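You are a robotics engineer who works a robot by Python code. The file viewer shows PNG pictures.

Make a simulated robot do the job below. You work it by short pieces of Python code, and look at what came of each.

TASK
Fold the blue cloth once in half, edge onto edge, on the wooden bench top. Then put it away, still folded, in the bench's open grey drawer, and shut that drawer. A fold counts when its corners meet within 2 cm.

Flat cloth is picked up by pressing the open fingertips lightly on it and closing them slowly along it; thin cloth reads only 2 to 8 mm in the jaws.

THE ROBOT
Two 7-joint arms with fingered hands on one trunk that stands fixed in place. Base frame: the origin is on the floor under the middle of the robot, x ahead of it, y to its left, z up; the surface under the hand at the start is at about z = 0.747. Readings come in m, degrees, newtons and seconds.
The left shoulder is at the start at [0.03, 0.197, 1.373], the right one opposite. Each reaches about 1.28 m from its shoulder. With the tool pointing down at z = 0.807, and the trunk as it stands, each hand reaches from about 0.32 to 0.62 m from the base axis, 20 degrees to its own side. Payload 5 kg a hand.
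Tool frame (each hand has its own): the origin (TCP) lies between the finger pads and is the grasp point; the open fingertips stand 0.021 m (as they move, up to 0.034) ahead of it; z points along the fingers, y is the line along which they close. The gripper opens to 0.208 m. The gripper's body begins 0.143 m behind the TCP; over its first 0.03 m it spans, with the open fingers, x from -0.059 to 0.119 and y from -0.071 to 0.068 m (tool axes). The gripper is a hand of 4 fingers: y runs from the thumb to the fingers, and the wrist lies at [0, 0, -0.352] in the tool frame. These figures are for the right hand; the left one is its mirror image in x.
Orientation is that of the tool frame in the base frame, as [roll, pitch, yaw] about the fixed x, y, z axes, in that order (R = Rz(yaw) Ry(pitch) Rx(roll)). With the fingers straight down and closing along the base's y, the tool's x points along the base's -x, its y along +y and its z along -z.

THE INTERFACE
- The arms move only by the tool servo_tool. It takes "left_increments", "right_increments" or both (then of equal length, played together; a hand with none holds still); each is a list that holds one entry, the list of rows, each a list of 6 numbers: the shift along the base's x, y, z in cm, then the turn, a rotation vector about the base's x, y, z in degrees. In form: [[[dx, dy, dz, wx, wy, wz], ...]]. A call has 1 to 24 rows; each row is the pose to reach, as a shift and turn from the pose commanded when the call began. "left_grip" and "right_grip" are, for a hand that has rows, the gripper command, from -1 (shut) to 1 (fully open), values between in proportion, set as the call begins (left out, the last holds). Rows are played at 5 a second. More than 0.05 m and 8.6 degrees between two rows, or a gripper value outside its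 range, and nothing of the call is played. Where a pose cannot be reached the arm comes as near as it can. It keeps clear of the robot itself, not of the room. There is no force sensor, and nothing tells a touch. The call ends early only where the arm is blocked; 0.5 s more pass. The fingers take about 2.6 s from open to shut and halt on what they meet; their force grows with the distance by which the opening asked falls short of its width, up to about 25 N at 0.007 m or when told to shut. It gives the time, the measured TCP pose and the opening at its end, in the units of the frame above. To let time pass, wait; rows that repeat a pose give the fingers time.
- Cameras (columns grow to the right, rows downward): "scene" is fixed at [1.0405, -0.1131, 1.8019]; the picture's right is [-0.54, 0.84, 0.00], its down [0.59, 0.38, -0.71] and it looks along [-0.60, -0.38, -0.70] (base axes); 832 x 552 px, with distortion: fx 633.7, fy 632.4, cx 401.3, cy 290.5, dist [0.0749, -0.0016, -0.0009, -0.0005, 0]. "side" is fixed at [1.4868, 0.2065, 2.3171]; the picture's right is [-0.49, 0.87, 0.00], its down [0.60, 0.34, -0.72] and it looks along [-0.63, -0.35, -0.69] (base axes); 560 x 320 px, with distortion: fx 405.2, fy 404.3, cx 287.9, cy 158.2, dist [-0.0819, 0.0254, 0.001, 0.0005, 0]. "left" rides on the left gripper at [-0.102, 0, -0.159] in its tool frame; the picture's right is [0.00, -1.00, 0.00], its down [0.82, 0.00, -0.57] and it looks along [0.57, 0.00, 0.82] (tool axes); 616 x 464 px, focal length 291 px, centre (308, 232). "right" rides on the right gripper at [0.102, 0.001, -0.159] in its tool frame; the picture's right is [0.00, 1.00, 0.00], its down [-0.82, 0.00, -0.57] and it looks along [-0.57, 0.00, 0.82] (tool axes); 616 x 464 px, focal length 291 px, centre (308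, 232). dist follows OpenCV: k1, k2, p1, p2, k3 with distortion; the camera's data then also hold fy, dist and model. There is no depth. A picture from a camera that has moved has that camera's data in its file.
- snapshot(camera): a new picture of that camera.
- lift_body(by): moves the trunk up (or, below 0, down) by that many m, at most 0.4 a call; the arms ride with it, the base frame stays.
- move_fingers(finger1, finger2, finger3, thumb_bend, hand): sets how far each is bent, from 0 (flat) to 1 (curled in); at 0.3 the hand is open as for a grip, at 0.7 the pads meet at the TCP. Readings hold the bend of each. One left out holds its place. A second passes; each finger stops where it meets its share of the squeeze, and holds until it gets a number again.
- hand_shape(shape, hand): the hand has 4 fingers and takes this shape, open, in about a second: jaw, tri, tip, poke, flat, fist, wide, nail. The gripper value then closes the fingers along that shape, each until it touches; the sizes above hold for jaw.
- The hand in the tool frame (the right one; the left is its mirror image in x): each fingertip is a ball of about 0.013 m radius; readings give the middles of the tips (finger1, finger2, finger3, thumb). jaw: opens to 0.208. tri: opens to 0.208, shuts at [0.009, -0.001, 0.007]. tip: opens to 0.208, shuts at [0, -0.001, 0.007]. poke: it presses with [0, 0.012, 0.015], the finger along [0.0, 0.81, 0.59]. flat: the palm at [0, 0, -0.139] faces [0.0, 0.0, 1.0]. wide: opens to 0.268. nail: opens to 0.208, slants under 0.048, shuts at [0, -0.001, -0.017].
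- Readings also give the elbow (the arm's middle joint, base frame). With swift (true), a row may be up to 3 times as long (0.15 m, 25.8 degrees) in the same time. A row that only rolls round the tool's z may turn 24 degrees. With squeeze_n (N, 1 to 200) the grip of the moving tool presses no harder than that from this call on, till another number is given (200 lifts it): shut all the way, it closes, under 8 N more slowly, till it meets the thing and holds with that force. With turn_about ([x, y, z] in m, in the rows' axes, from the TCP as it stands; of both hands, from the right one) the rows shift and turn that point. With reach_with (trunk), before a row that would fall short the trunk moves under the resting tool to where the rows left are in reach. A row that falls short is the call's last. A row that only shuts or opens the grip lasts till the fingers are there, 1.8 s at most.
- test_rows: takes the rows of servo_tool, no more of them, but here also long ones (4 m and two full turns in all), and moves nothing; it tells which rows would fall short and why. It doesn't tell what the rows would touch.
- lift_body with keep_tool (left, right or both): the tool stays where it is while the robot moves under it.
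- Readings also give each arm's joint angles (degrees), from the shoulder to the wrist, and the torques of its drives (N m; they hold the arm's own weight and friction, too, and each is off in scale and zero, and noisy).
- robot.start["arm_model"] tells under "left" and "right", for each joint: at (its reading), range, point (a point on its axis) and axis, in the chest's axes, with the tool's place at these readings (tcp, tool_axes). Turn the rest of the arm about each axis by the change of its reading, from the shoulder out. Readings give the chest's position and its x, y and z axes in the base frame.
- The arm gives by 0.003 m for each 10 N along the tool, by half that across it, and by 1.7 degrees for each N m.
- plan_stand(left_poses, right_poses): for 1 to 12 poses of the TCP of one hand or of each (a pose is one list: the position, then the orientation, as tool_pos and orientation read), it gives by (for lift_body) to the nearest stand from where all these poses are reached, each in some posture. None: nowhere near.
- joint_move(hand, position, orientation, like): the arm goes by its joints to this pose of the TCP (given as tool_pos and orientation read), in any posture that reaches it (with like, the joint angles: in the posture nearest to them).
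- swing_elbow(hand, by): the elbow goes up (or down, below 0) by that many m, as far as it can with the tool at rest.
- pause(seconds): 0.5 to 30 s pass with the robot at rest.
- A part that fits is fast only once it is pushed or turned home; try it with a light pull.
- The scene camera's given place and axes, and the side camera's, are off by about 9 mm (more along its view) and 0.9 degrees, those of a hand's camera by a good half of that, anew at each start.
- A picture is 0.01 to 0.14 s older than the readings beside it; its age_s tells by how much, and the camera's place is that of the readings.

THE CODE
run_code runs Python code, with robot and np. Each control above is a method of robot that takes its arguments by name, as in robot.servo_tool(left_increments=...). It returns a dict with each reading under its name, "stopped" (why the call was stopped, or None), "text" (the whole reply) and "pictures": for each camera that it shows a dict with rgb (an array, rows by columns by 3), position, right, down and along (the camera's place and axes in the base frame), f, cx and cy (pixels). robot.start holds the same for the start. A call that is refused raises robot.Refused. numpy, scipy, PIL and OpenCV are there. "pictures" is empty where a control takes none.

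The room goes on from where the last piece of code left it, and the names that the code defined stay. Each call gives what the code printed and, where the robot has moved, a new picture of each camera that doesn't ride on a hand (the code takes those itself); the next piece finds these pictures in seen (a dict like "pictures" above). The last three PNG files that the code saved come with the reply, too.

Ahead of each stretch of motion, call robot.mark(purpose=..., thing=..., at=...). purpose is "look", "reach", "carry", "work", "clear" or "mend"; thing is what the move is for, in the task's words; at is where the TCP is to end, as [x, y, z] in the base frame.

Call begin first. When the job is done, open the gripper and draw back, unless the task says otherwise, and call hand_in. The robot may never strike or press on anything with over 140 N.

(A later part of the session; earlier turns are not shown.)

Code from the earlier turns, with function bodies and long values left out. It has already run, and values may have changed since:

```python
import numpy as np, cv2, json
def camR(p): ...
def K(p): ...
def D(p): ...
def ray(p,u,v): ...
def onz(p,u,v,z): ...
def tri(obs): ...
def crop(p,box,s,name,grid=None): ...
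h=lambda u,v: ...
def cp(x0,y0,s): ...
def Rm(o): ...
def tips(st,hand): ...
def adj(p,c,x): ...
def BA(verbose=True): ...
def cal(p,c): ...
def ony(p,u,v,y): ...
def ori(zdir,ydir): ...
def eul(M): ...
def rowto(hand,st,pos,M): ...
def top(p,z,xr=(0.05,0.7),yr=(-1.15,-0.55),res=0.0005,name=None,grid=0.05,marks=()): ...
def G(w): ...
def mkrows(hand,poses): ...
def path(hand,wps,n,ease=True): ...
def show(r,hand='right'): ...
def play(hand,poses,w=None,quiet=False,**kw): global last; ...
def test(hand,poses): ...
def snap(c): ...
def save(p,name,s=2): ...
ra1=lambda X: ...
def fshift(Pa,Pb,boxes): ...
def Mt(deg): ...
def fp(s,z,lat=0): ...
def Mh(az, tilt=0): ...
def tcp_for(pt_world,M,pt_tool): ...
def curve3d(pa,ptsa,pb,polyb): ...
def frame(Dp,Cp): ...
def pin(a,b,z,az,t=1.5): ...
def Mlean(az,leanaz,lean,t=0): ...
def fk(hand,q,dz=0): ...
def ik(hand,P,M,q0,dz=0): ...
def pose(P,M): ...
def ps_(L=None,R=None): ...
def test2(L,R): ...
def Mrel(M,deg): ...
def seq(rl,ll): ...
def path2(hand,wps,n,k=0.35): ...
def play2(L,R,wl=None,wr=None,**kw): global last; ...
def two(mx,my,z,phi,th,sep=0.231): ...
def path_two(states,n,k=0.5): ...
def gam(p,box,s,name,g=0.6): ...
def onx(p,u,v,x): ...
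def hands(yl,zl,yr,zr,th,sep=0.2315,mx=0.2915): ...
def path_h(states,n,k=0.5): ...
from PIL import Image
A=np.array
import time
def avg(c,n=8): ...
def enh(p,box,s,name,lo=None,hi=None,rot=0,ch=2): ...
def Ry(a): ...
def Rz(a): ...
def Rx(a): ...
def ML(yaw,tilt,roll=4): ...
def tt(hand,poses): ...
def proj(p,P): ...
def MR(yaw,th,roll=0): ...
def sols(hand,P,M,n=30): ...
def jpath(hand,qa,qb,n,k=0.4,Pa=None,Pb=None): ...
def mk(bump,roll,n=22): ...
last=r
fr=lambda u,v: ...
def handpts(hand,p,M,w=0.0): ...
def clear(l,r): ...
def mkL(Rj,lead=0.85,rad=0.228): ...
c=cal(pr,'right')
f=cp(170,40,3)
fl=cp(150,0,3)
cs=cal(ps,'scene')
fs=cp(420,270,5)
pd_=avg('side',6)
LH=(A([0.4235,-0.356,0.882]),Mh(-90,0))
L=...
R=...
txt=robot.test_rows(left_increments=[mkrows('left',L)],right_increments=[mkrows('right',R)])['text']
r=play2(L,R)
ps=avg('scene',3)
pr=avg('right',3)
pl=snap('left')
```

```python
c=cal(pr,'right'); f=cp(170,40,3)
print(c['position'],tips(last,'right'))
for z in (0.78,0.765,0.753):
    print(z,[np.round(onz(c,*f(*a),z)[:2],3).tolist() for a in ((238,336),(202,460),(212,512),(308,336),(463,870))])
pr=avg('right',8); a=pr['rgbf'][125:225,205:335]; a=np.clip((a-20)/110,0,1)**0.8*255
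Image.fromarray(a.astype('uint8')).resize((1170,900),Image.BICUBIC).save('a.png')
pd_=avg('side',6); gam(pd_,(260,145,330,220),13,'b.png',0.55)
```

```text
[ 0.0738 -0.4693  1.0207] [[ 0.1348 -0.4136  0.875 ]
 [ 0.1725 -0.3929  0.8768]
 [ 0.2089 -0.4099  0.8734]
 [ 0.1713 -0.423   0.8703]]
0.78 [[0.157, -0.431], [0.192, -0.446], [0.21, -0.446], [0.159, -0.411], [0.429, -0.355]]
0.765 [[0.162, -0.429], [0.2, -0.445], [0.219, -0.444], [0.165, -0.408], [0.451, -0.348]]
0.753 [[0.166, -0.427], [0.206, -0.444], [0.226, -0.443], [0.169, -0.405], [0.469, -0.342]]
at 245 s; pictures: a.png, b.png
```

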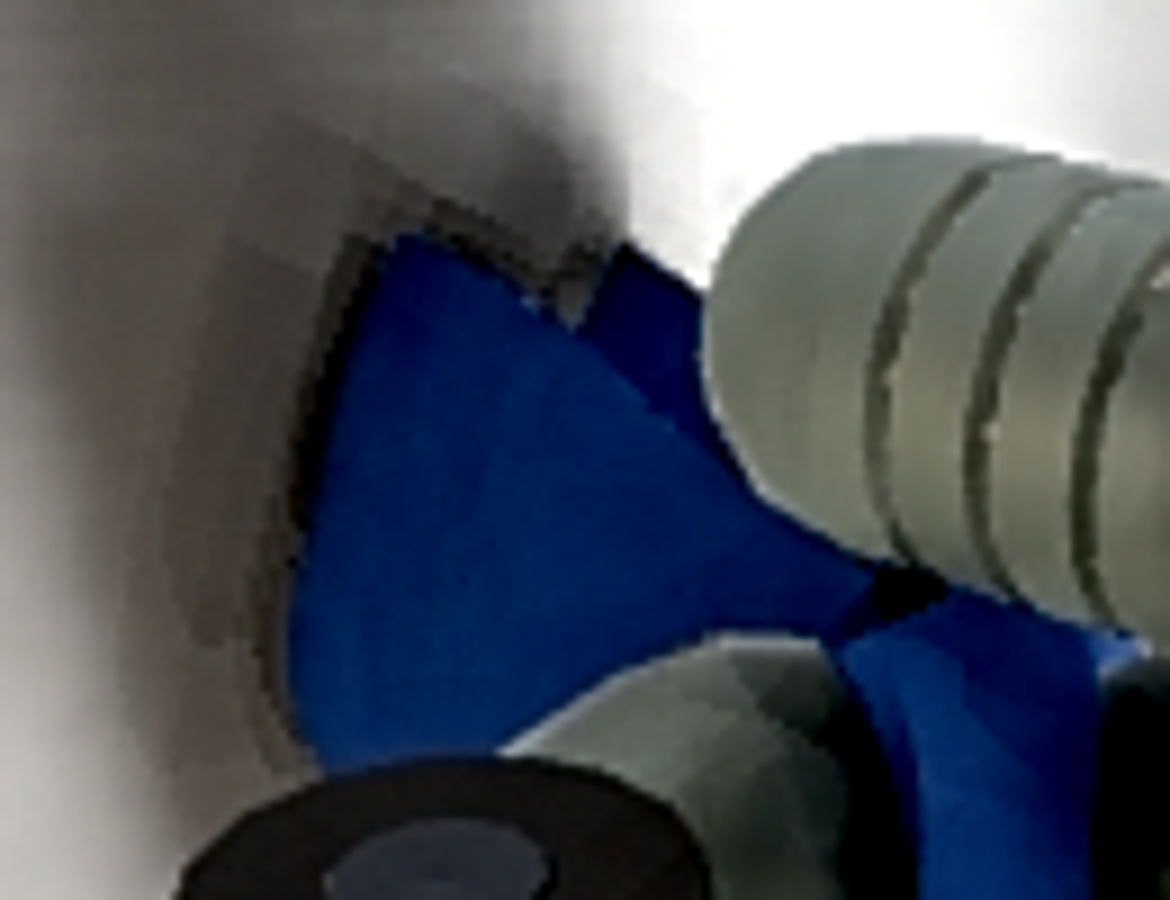

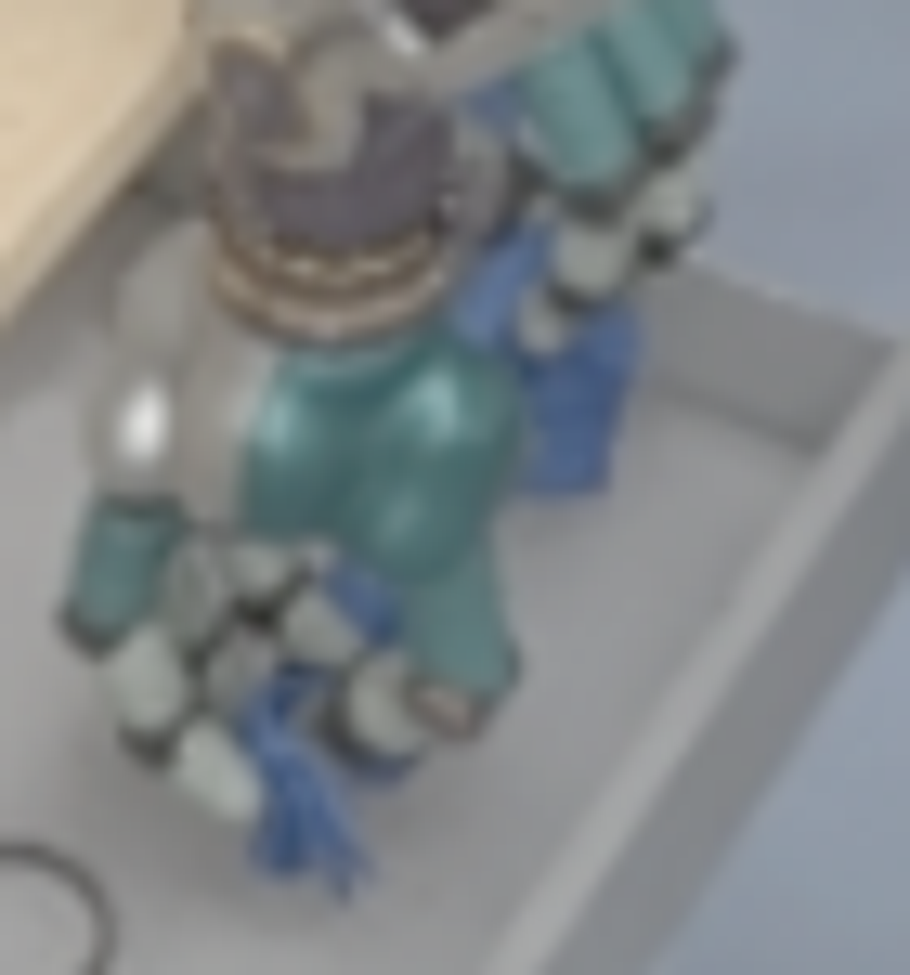

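```python
RH=(A([0.172,-0.362,0.886]),Mh(105,30)); LH=(A([0.4125,-0.358,0.852]),Mh(-90,0))
L=path2('left',[LH],5,k=0.9); R=path2('right',[RH],5,k=0.9)
txt=robot.test_rows(left_increments=[mkrows('left',L)],right_increments=[mkrows('right',R)])['text']; print(txt[:200])
P,rr=handpts('right',*RH); print(np.round(np.c_[P,rr],3)[[0,1,2,8,9,10,12,13,14]])
P,rr=handpts('left',*LH); print(np.round(np.c_[P,rr],3)[[12,13,14]])
assert txt.startswith('every row')
robot.mark(purpose='mend',thing='blue cloth',at=list(RH[0]))
r=play2(L,R)
time.sleep(1.5)
ps=avg('scene',3); pr=avg('right',3); pl=snap('left')
gam(pr,(170,40,450,420),3,'a.png',0.55)
gam(ps,(420,280,620,480),5,'b.png',0.6)
```

```text
every row is in reach
left fingertips at the last pose, as now bent (base frame): [[0.374, -0.363, 0.848], [0.411, -0.381, 0.841], [0.448, -0.364, 0.848], [0.411, -0.348, 0.849]]
right fingertips at t
[[ 0.204 -0.338  0.886  0.013]
 [ 0.2   -0.323  0.924  0.016]
 [ 0.199 -0.321  0.98   0.018]
 [ 0.132 -0.357  0.886  0.013]
 [ 0.129 -0.343  0.924  0.016]
 [ 0.128 -0.34   0.98   0.018]
 [ 0.175 -0.372  0.873  0.014]
 [ 0.185 -0.411  0.878  0.017]
 [ 0.197 -0.456  0.905  0.019]]
[[ 0.412 -0.343  0.846  0.014]
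 [ 0.412 -0.31   0.87   0.017]
 [ 0.412 -0.283  0.917  0.019]]
t 246.6 stopped None pos [0.4098, -0.3568, 0.8533] cmd [ 0.4125 -0.358   0.852 ] ori [180.0, 0.3, -0.3] w 0.0002
  tips [[-0.037, 0.0056, 0.0051], [-0.0001, 0.0241, 0.0117], [0.0371, 0.0069, 0.0053], [-0.0004, -0.0089, 0.0033]] bend [0.72, 0.65, 0.72, 0.71] tipz [0.8484 0.8416 0.8478 0.85  ]
  q [-34.4, 86.3, 16.9, 89.4, -63.8, 36.6, 9.6] tau [-8.73, -45.05, 9.59, -10.07, -0.75, -0.01, 0.55] elbow [0.4194, -0.0675, 1.5517] chest [0.0045, -0.0045, 1.4611]
t 246.6 stopped None pos [0.1714, -0.3613, 0.8863] cmd [ 0.172 -0.362  0.886] ori [150.1, 0.0, -165.0] w 0.0
  tips [[0.0368, 0.0001, 0.0052], [-0.0009, 0.0201, 0.011], [-0.0373, 0.001, 0.0057], [0.0003, -0.0103, 0.006]] bend [0.74, 0.66, 0.73, 0.7] tipz [0.8818 0.8868 0.8819 0.876 ]
  q [90.0, 50.6, 27.1, 130.8, -62.9, 27.8, -111.3] tau [-1.54, -35.52, 7.88, 8.31, 1.32, 1.97, 0.0] elbow [0.0493, -0.6613, 1.5854] chest [0.0045, -0.0045, 1.4611]
at 247 s; pictures: scene, side, a.png, b.png
```

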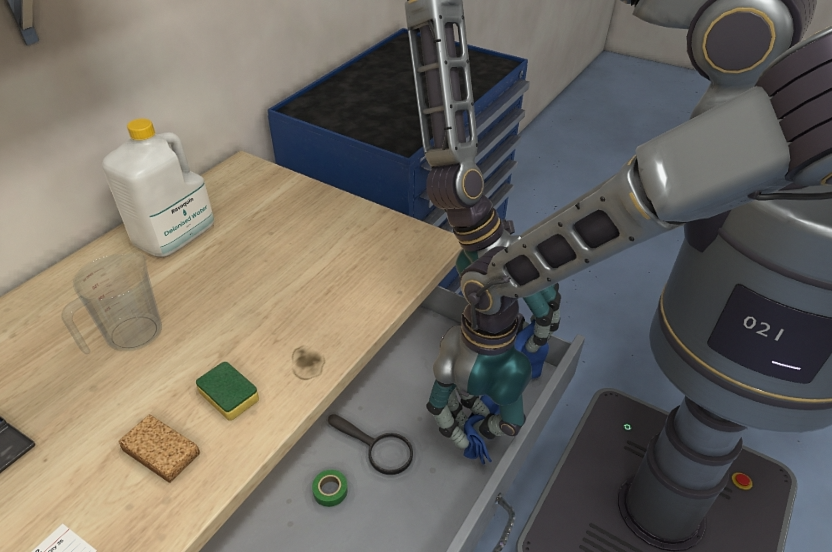

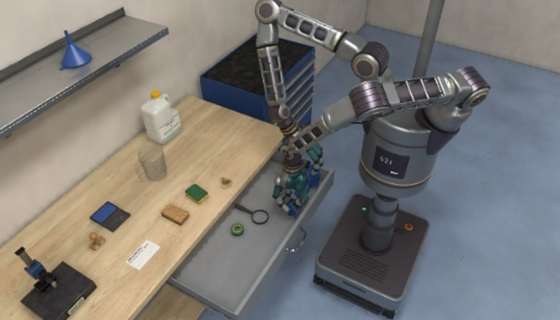

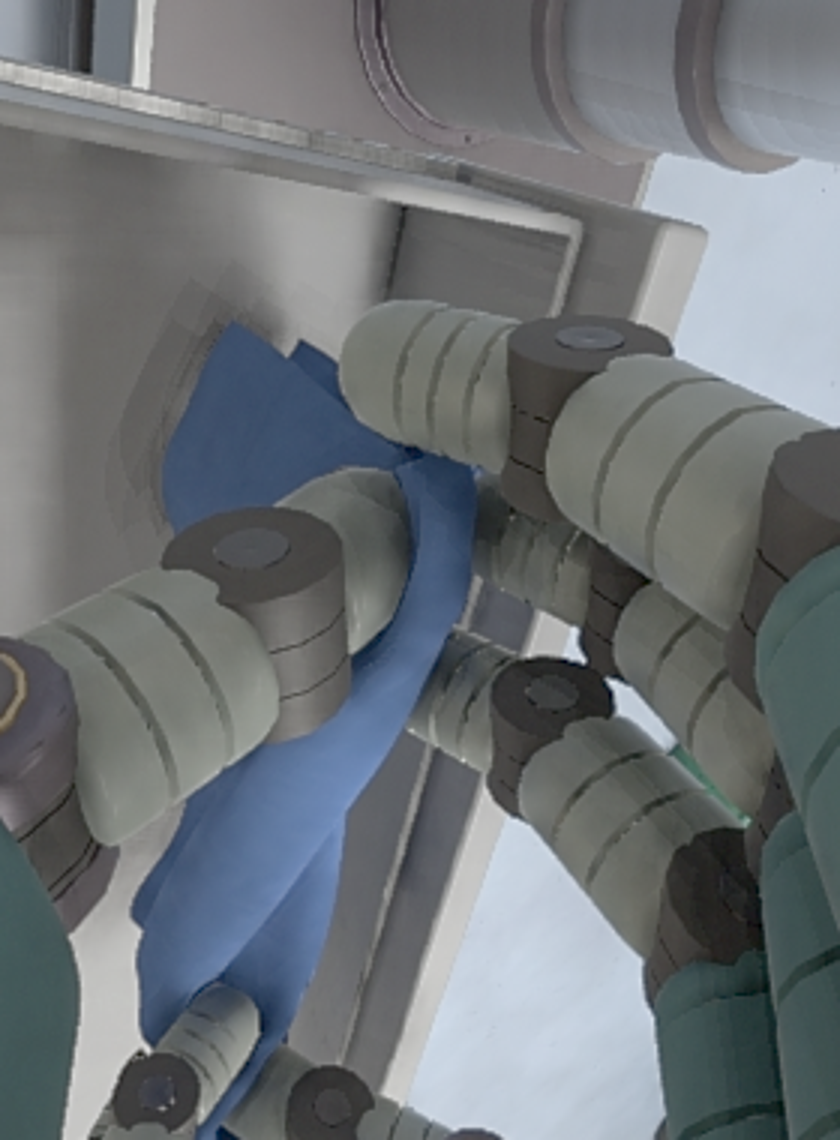

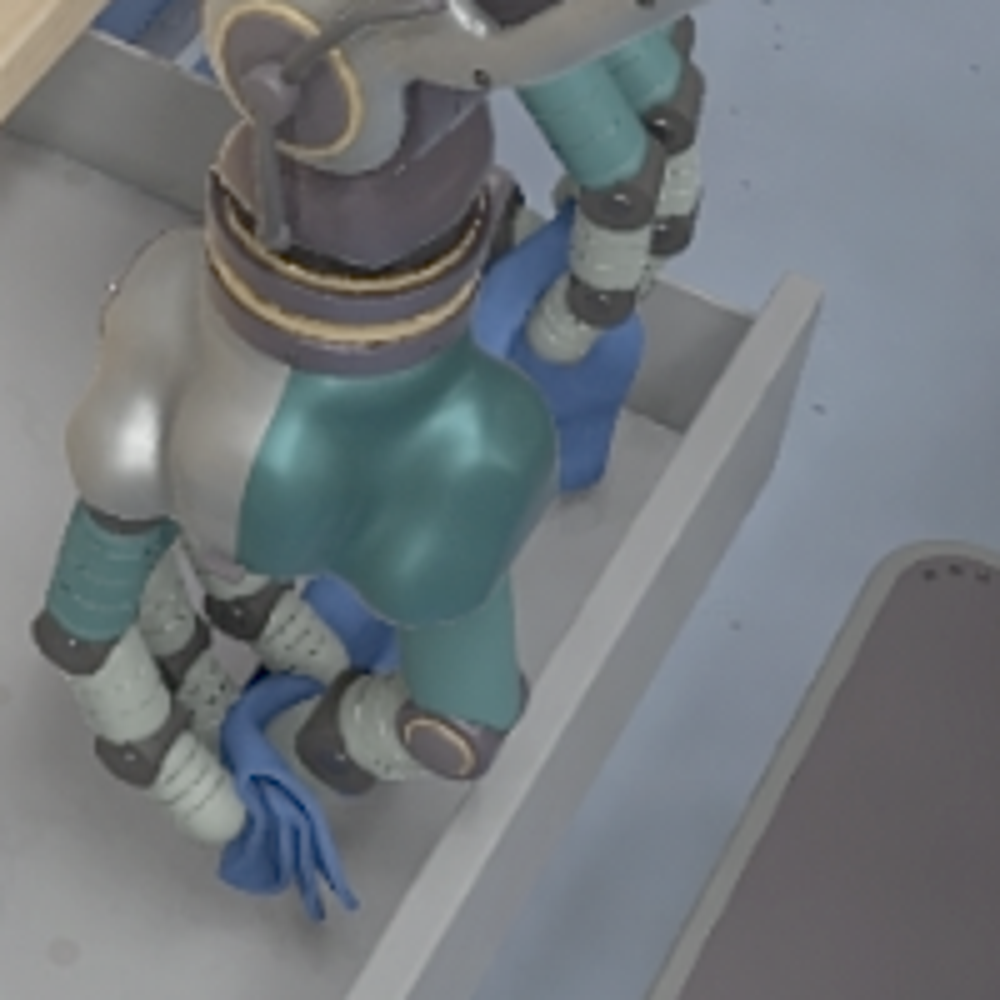

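```python
c=cal(pr,'right'); f=cp(170,40,3); cs=cal(ps,'scene'); fs=cp(420,280,5)
print(c['position'],tips(last,'right'))
print('B',tri([(c,*f(300,340)),(cs,*fs(600,485))]))
for z in (0.79,0.77,0.755):
    print(z,[np.round(onz(c,*f(*a),z)[:2],3).tolist() for a in ((233,322),(190,400),(162,470),(173,528),(300,340),(185,820),(132,915),(137,970),(147,1045))])
pr=avg('right',8); enh(pr,(195,280,320,425),7,'a.png')
pl=avg('left',4); gam(pl,(150,0,480,330),3,'c.png',0.55)
```

```text
[ 0.097  -0.4571  1.0177] [[ 0.1352 -0.3682  0.8818]
 [ 0.1663 -0.3389  0.8868]
 [ 0.2065 -0.3481  0.8819]
 [ 0.1726 -0.3671  0.876 ]]
B (array([ 0.1651, -0.332 ,  0.758 ]), [0.0002, 0.0002])
0.79 [[0.154, -0.368], [0.176, -0.377], [0.197, -0.383], [0.216, -0.378], [0.157, -0.348], [0.337, -0.362], [0.381, -0.378], [0.414, -0.374], [0.467, -0.366]]
0.77 [[0.159, -0.36], [0.183, -0.37], [0.206, -0.377], [0.226, -0.371], [0.162, -0.338], [0.358, -0.354], [0.406, -0.371], [0.442, -0.367], [0.499, -0.358]]
0.755 [[0.162, -0.354], [0.188, -0.365], [0.212, -0.372], [0.234, -0.366], [0.166, -0.331], [0.374, -0.348], [0.425, -0.366], [0.463, -0.361], [0.524, -0.352]]
at 247 s; pictures: a.png, c.png
```

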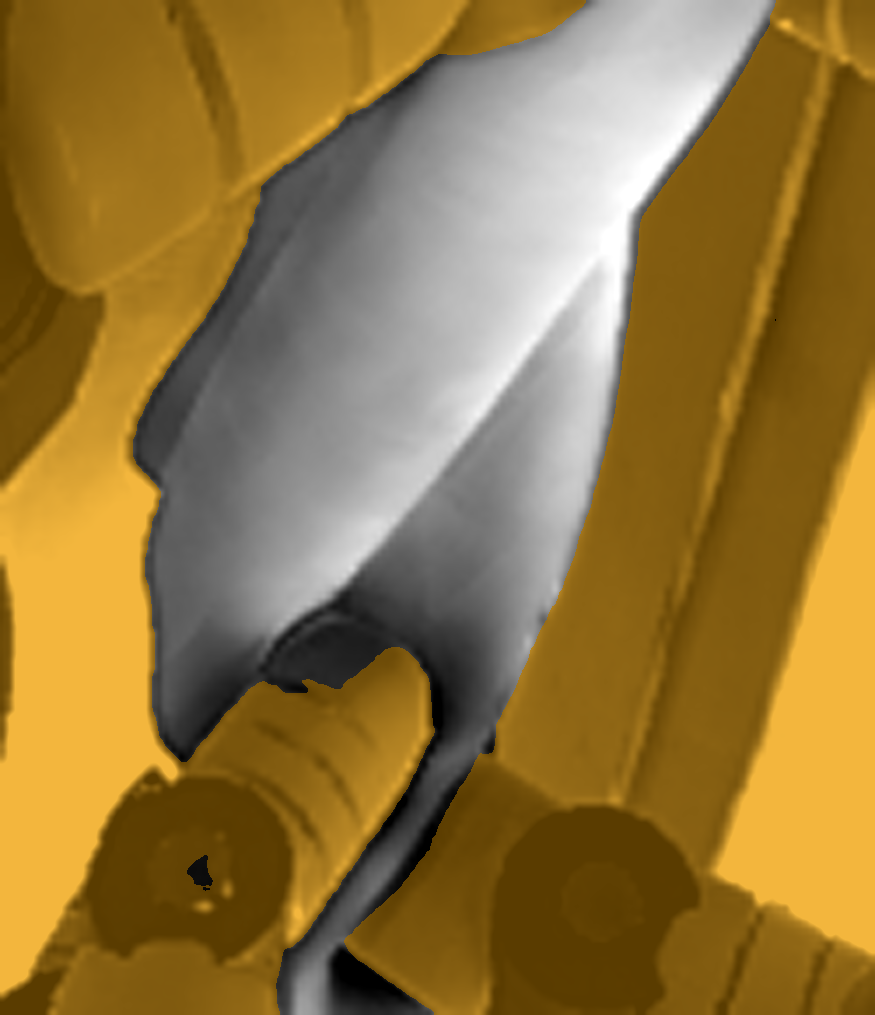

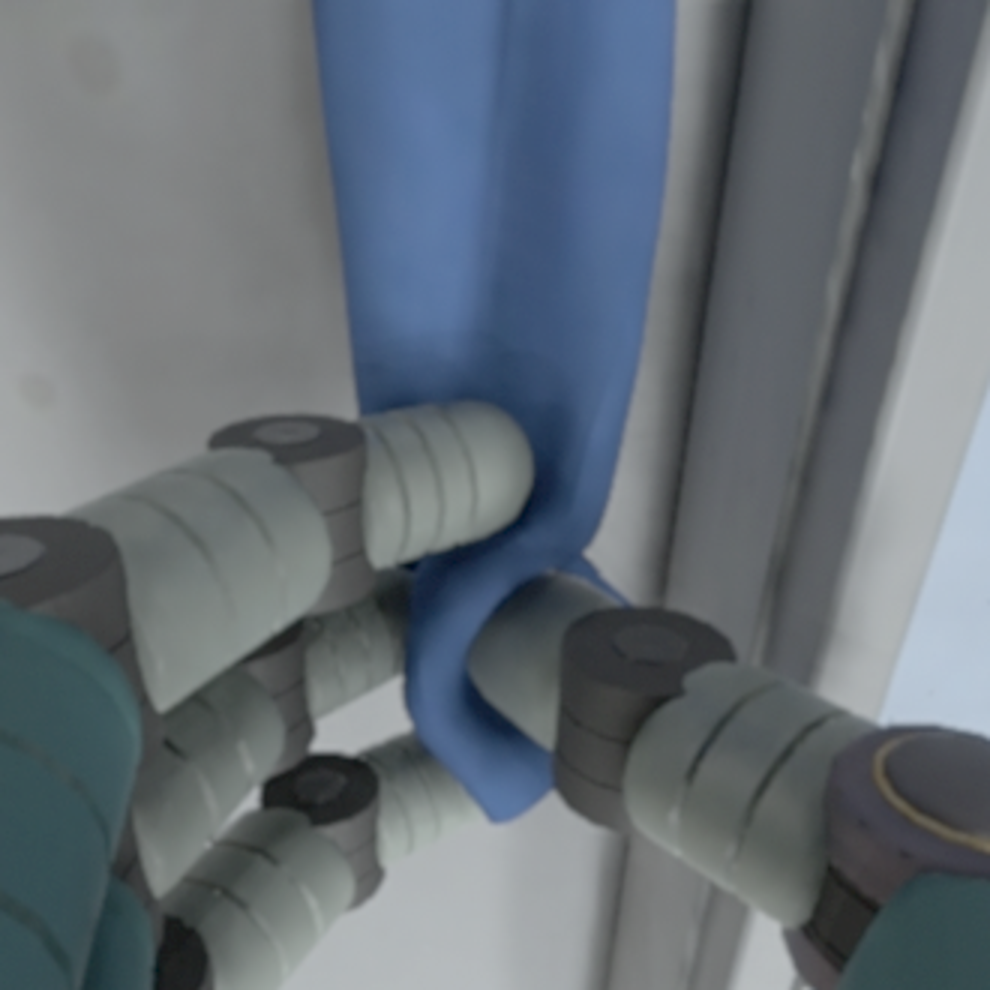

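```python
def boxd(P,lo,hi):
    d=np.maximum(np.maximum(A(lo)-P,P-A(hi)),0); return np.linalg.norm(d,axis=1)
def room(hand,pose,w=0.0):
    P,rr=handpts(hand,*pose,w=w)
    return dict(bench=(boxd(P,[0.008,-1.3,0.865],[2,-0.600,0.905])-rr).min(),side=(boxd(P,[0.098,-0.8,0.74],[0.112,-0.29,0.832])-rr).min(),front=(boxd(P,[0.105,-0.298,0.74],[0.99,-0.275,0.858])-rr).min(),floor=(P[:,2]-rr).min()-0.7505)
Ry_=[-0.383,-0.408,-0.431,-0.451,-0.468,-0.482,-0.493,-0.500]; Rz_=[0.878,0.869,0.857,0.843,0.828,0.814,0.802,0.794]
Rt=[30,28,24,18,12,5,-1,-5]; Ra=[105,103,99,95,92,90,90,90]
Ly=[-0.378,-0.401,-0.420,-0.436,-0.449,-0.458,-0.463,-0.465]; Lz=[0.839,0.829,0.823,0.818,0.815,0.813,0.812,0.812]; Lt=[-2,-4,-4,-4,-3,-2,-1,0]
R=[(A([0.172,y,z]),Mh(a,t)) for y,z,t,a in zip(Ry_,Rz_,Rt,Ra)]
L=[]
for (p,_),y,z,t in zip(R,Ly,Lz,Lt):
    L.append((A([0.172+np.sqrt(0.2425**2-(y-p[1])**2-(z-p[2])**2),y,z]),Mh(-90,t)))
print([round(l[0][0],3) for l in L])
for hd,PP in (('right',R),('left',L)):
    print(hd,{k:round(float(min(room(hd,p)[k] for p in PP)),3) for k in ('bench','side','front','floor')})
test2(L,R)
```

```text
[np.float64(0.411), np.float64(0.411), np.float64(0.412), np.float64(0.413), np.float64(0.413), np.float64(0.413), np.float64(0.412), np.float64(0.411)]
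right {'bench': 0.012, 'side': 0.007, 'front': 0.051, 'floor': 0.021}
left {'bench': 0.042, 'side': 0.225, 'front': 0.016, 'floor': 0.04}
every row is in reach
left fingertips at the last pose, as now bent (base frame): [[0.373, -0.47, 0.808], [0.41, -0.488, 0.801], [0.447, -0.471, 0.808], [0.41, -0.455, 0.809]]
right fingertips at the last pose, as now bent (base frame): [[0.135, -0.5, 0.789], [0.172, -0.481, 0.781], [0.209, -0.5, 0.788], [0.172, -0.51, 0.79]]
at 247 s; pictures: scene, side
```

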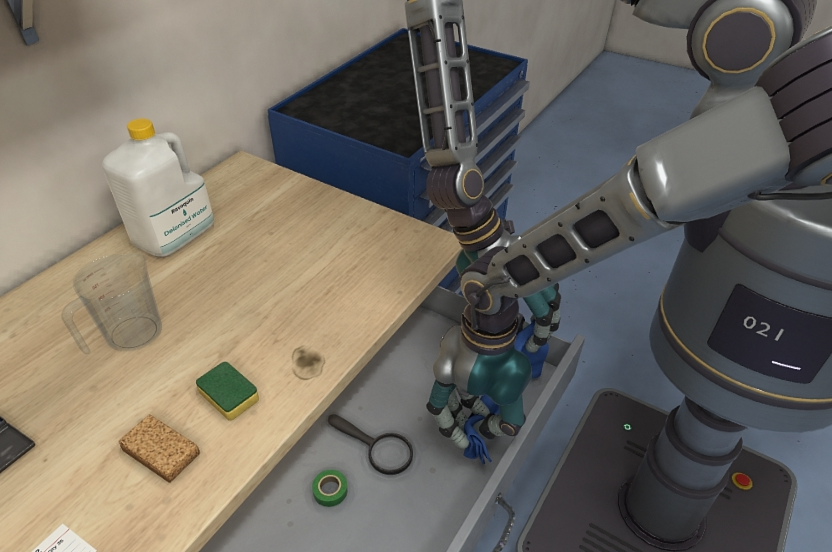

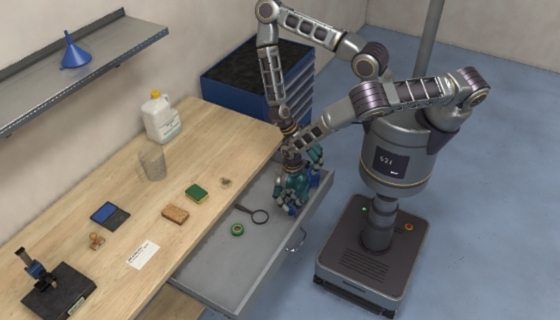

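```python
robot.mark(purpose='carry',thing='blue cloth',at=[0.172,-0.5,0.794])
r=play2(L,R)
ps=avg('scene',3); pr=avg('right',3); pl=avg('left',3)
gam(pr,(170,0,616,464),2,'a.png',0.55)
gam(ps,(390,290,590,480),5,'b.png',0.6)
gam(pl,(150,0,550,330),3,'c.png',0.55)
```

```text
t 249.8 stopped None pos [0.409, -0.4639, 0.8114] cmd [ 0.4113 -0.465   0.812 ] ori [179.9, 0.0, -0.2] w 0.0002
  tips [[-0.0366, 0.0064, 0.0054], [-0.0001, 0.0241, 0.0117], [0.0377, 0.0073, 0.006], [-0.0004, -0.0089, 0.0033]] bend [0.72, 0.65, 0.72, 0.71] tipz [0.806  0.7997 0.8054 0.8081]
  q [-39.3, 98.5, 21.5, 67.9, -58.3, 44.5, 1.9] tau [-7.17, -48.46, 10.05, -11.88, -0.75, 0.1, 0.33] elbow [0.3801, -0.1305, 1.4663] chest [0.0032, -0.0054, 1.4607]
t 249.8 stopped None pos [0.1718, -0.4975, 0.7934] cmd [ 0.172 -0.5    0.794] ori [-175.2, 0.0, -179.9] w 0.0
  tips [[0.0366, -0.0004, 0.0056], [-0.0009, 0.0201, 0.011], [-0.0374, 0.0006, 0.007], [0.0003, -0.0103, 0.006]] bend [0.74, 0.67, 0.73, 0.7] tipz [0.7879 0.7808 0.7864 0.7883]
  q [96.3, 60.9, 27.4, 134.7, -144.9, 46.0, -29.8] tau [-0.02, -35.76, 7.82, 9.81, 0.35, 1.27, 0.11] elbow [0.0039, -0.6787, 1.5014] chest [0.0032, -0.0054, 1.4607]
at 250 s; pictures: scene, side, a.png, b.png, c.png
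```

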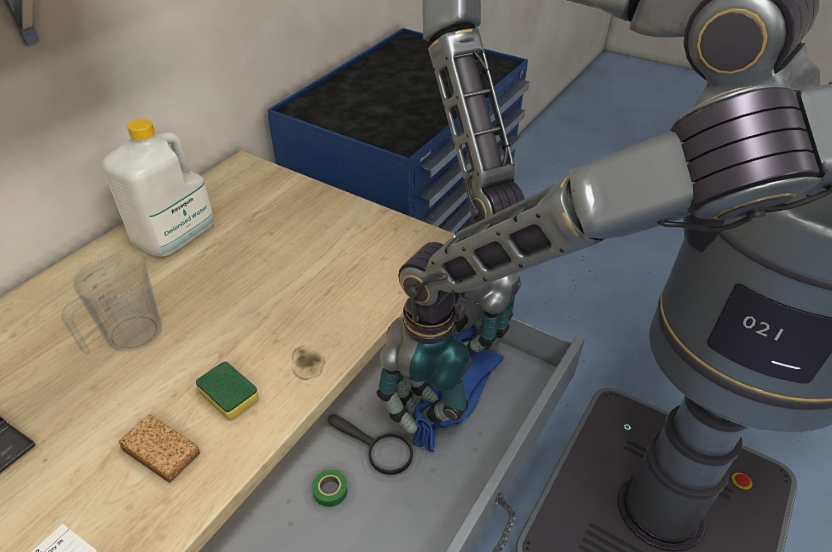

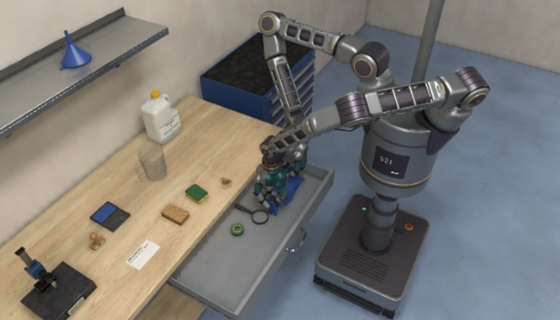

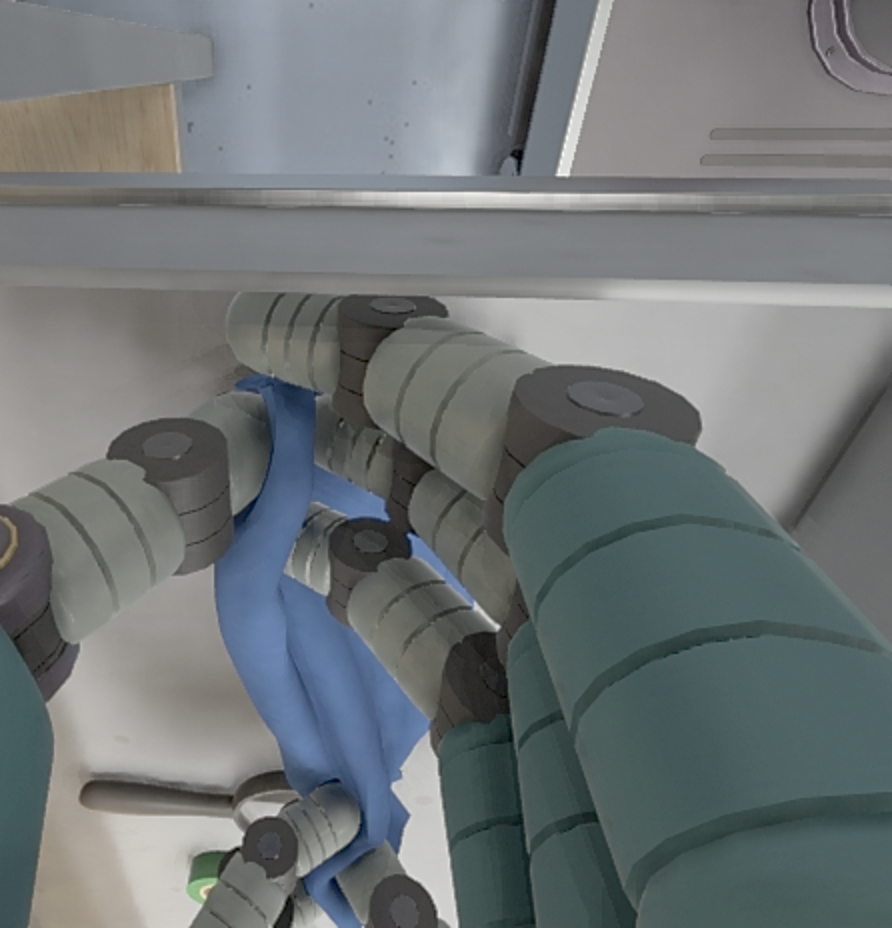

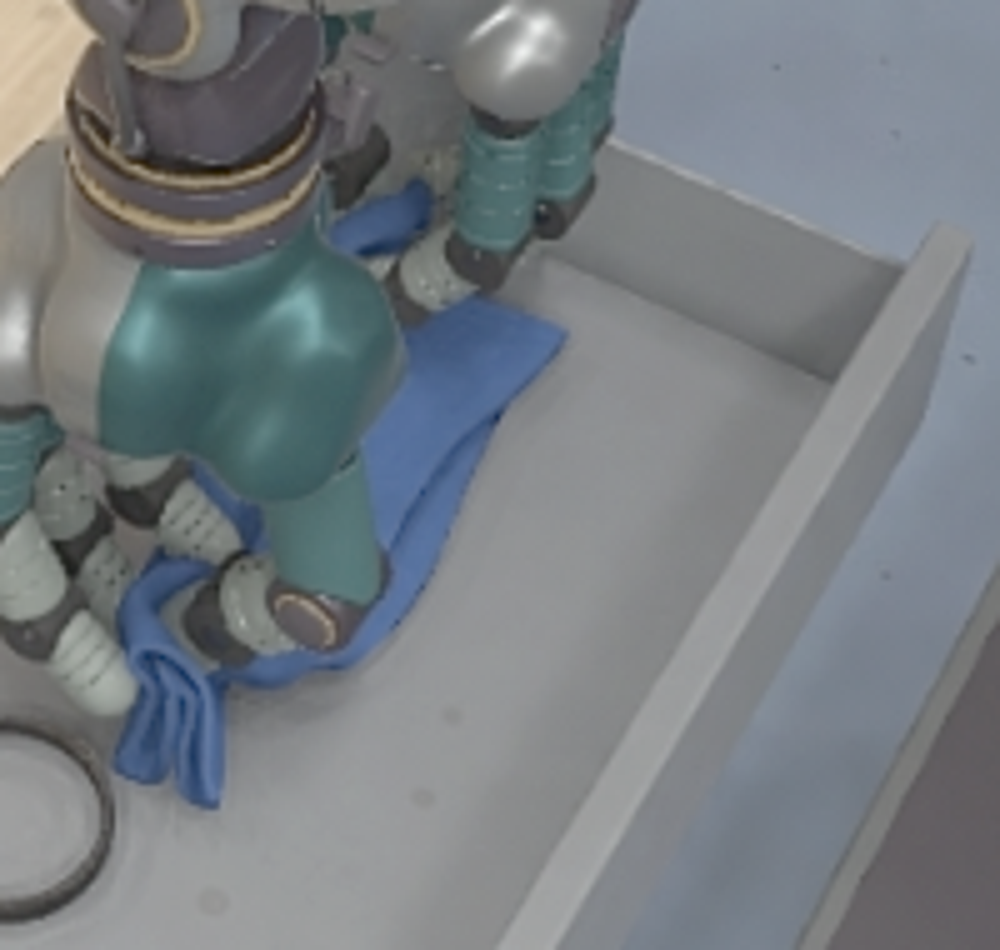

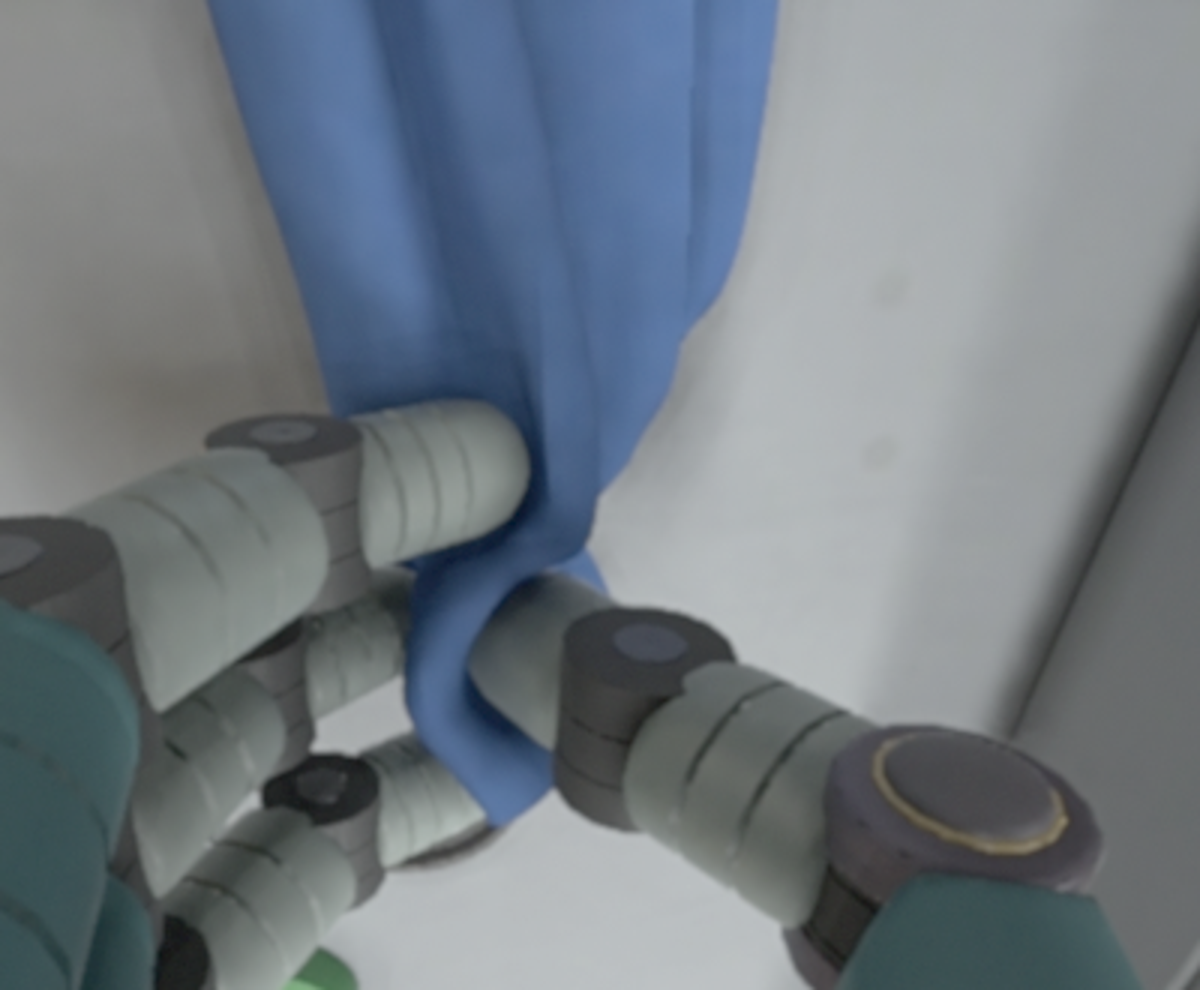

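```python
ps=avg('scene',8); cs=cal(ps,'scene'); c=cal(pr,'right')
enh(ps,(405,395,485,460),14,'a.png')
enh(ps,(455,335,515,415),14,'b.png')
pr=avg('right',6); gam(pr,(290,350,400,464),9,'c.png',0.5)
fs=cp(390,290,5)
for z in (0.755,0.765,0.775):
    print(z,[np.round(onz(cs,*fs(*a),z)[:2],3).tolist() for a in ((568,332),(500,415),(430,580),(350,667),(270,685),(217,806),(195,800),(160,782),(118,770))])
```

```text
0.755 [[0.153, -0.421], [0.21, -0.425], [0.302, -0.41], [0.356, -0.416], [0.381, -0.439], [0.438, -0.428], [0.441, -0.436], [0.441, -0.452], [0.446, -0.468]]
0.765 [[0.161, -0.419], [0.218, -0.422], [0.309, -0.407], [0.363, -0.413], [0.387, -0.435], [0.444, -0.425], [0.446, -0.433], [0.447, -0.449], [0.451, -0.465]]
0.775 [[0.169, -0.416], [0.226, -0.419], [0.316, -0.404], [0.369, -0.411], [0.393, -0.432], [0.45, -0.422], [0.452, -0.43], [0.453, -0.445], [0.457, -0.461]]
at 250 s; pictures: a.png, b.png, c.png
```

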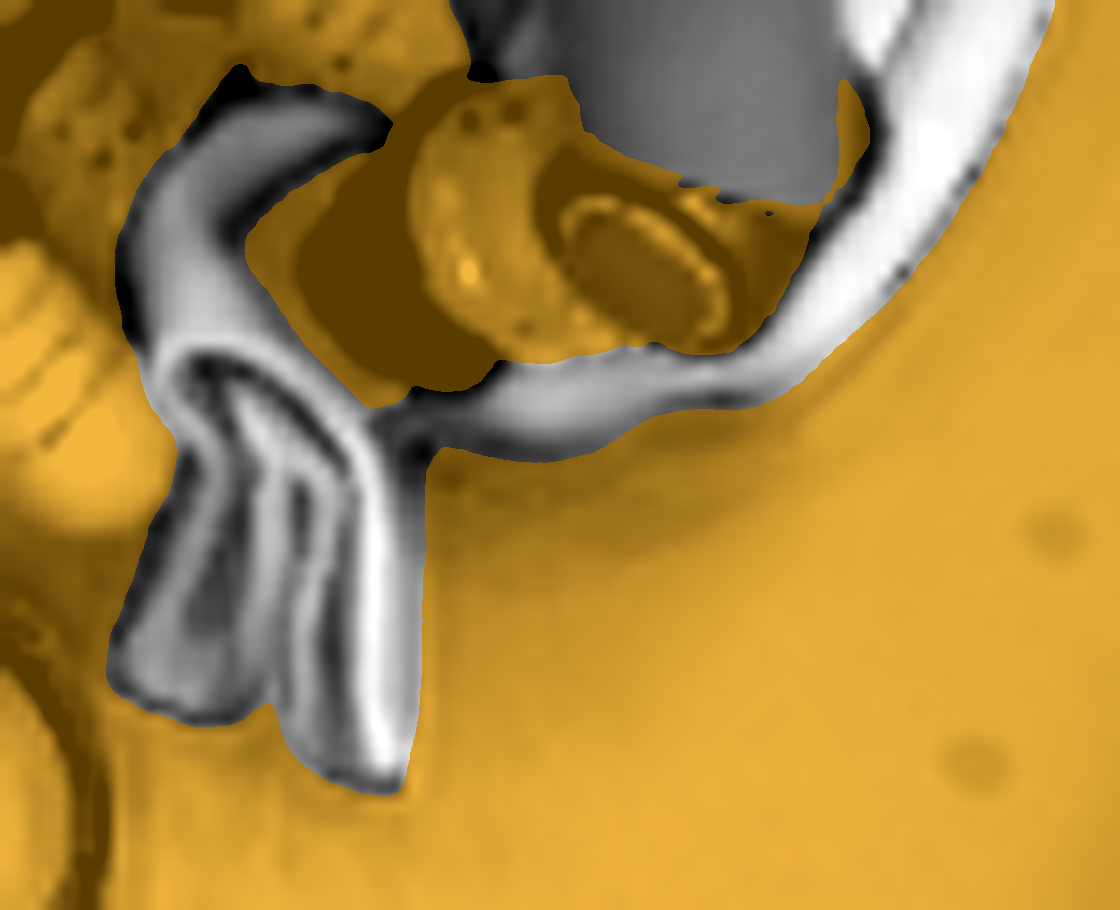

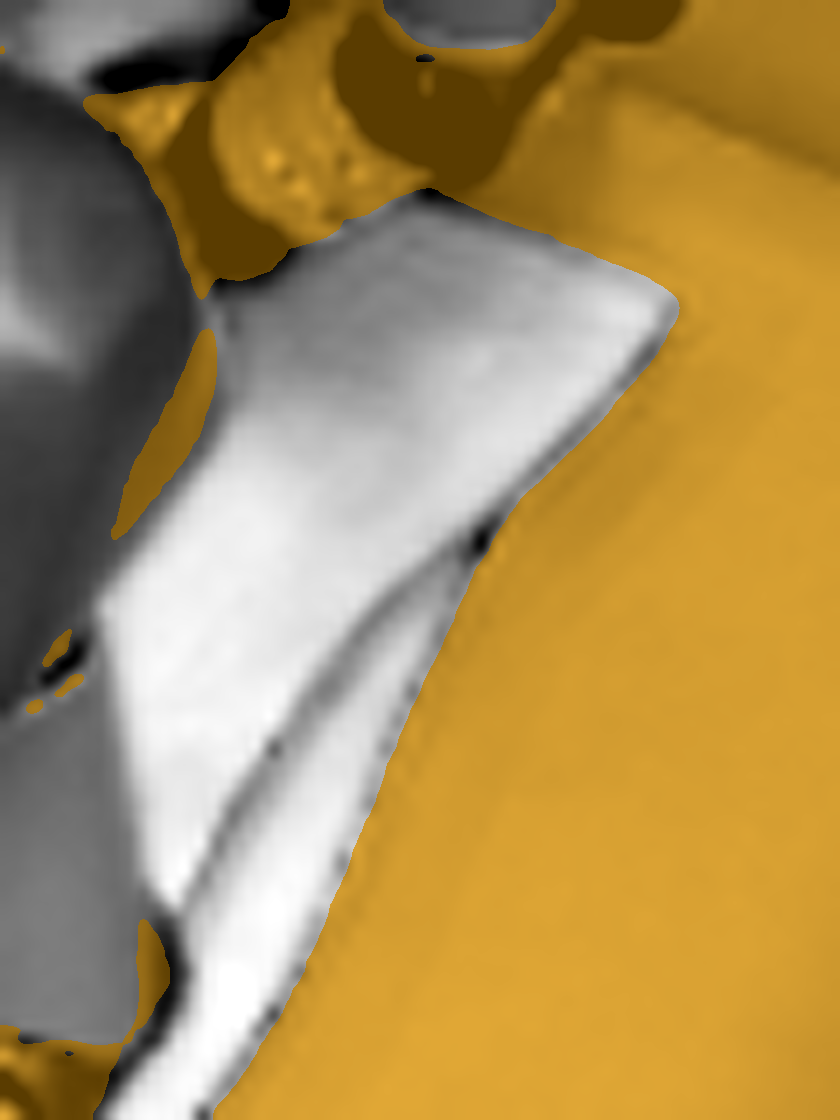

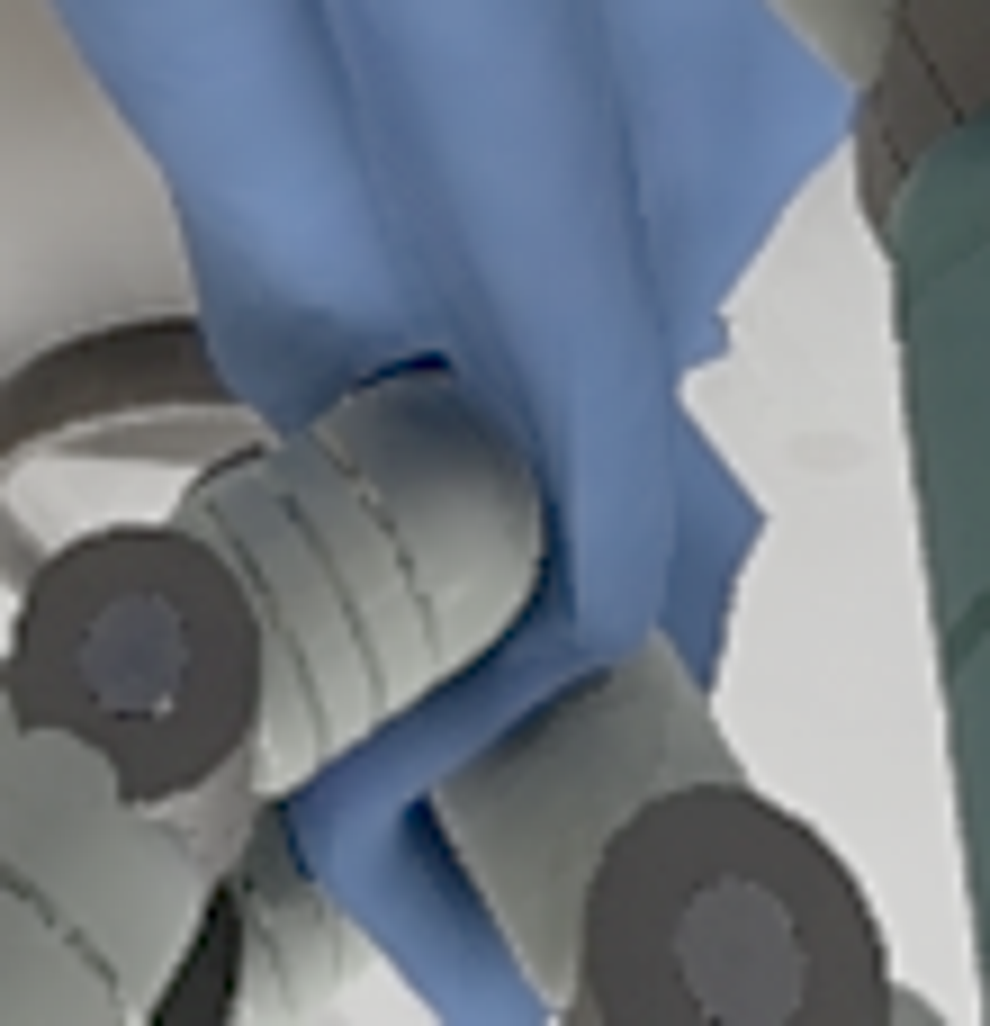

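```python
L=path2('left',[(A([0.409,-0.458,0.803]),Mh(-90,3)),(A([0.407,-0.448,0.788]),Mh(-90,5))],5,k=0.5)
R=path2('right',[(A([0.172,-0.509,0.790]),Mh(90,-9))],5,k=0.5)
print([round(float(np.linalg.norm(l[0]-r_[0])),3) for l,r_ in zip(L,R)])
for hd,PP in (('right',R),('left',L)):
    print(hd,{k:round(float(min(room(hd,p)[k] for p in PP)),3) for k in ('bench','side','front','floor')})
txt=robot.test_rows(left_increments=[mkrows('left',L)],right_increments=[mkrows('right',R)])['text']; print(txt[:100])
assert txt.startswith('every row')
robot.mark(purpose='carry',thing='blue cloth',at=[0.407,-0.448,0.788])
r=play2(L,R)
ps=avg('scene',6); pr=avg('right',3); pl=avg('left',3)
gam(pr,(220,130,420,464),3,'a.png',0.55)
gam(ps,(395,340,525,470),8,'b.png',0.6)
gam(pl,(150,0,550,330),3,'c.png',0.55)
```

```text
[0.242, 0.242, 0.242, 0.242, 0.243]
right {'bench': 0.008, 'side': 0.007, 'front': 0.104, 'floor': 0.017}
left {'bench': 0.045, 'side': 0.208, 'front': 0.051, 'floor': 0.016}
every row is in reach
left fingertips at the last pose, as now bent (base frame): [[0.368, -0.454, 0
t 251.6 stopped None pos [0.4044, -0.447, 0.7886] cmd [ 0.407 -0.448  0.788] ori [175.0, 0.4, -0.2] w 0.0002
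  tips [[-0.0367, 0.0081, 0.0068], [-0.0001, 0.0241, 0.0117], [0.0377, 0.0073, 0.006], [-0.0004, -0.0089, 0.0033]] bend [0.71, 0.65, 0.72, 0.71] tipz [0.7828 0.779  0.783  0.7845]
  q [-36.4, 97.2, 19.2, 74.8, -63.4, 35.1, 6.6] tau [-5.54, -46.18, 8.84, -11.16, -1.13, 0.71, 0.36] elbow [0.3976, -0.1137, 1.466] chest [0.0033, -0.0052, 1.4603]
t 251.6 stopped None pos [0.1725, -0.509, 0.7898] cmd [ 0.172 -0.509  0.79 ] ori [-171.2, 0.0, -179.6] w 0.0
  tips [[0.0366, -0.0004, 0.0056], [-0.0009, 0.0201, 0.011], [-0.0369, 0.0022, 0.0071], [0.0003, -0.0103, 0.006]] bend [0.74, 0.67, 0.73, 0.7] tipz [0.7843 0.7759 0.7824 0.7854]
  q [96.3, 62.9, 27.4, 135.2, -148.7, 51.7, -27.5] tau [1.51, -37.33, 6.23, 9.03, 0.79, 2.47, 0.17] elbow [0.0033, -0.6764, 1.4849] chest [0.0033, -0.0052, 1.4603]
at 252 s; pictures: scene, side, a.png, b.png, c.png
```

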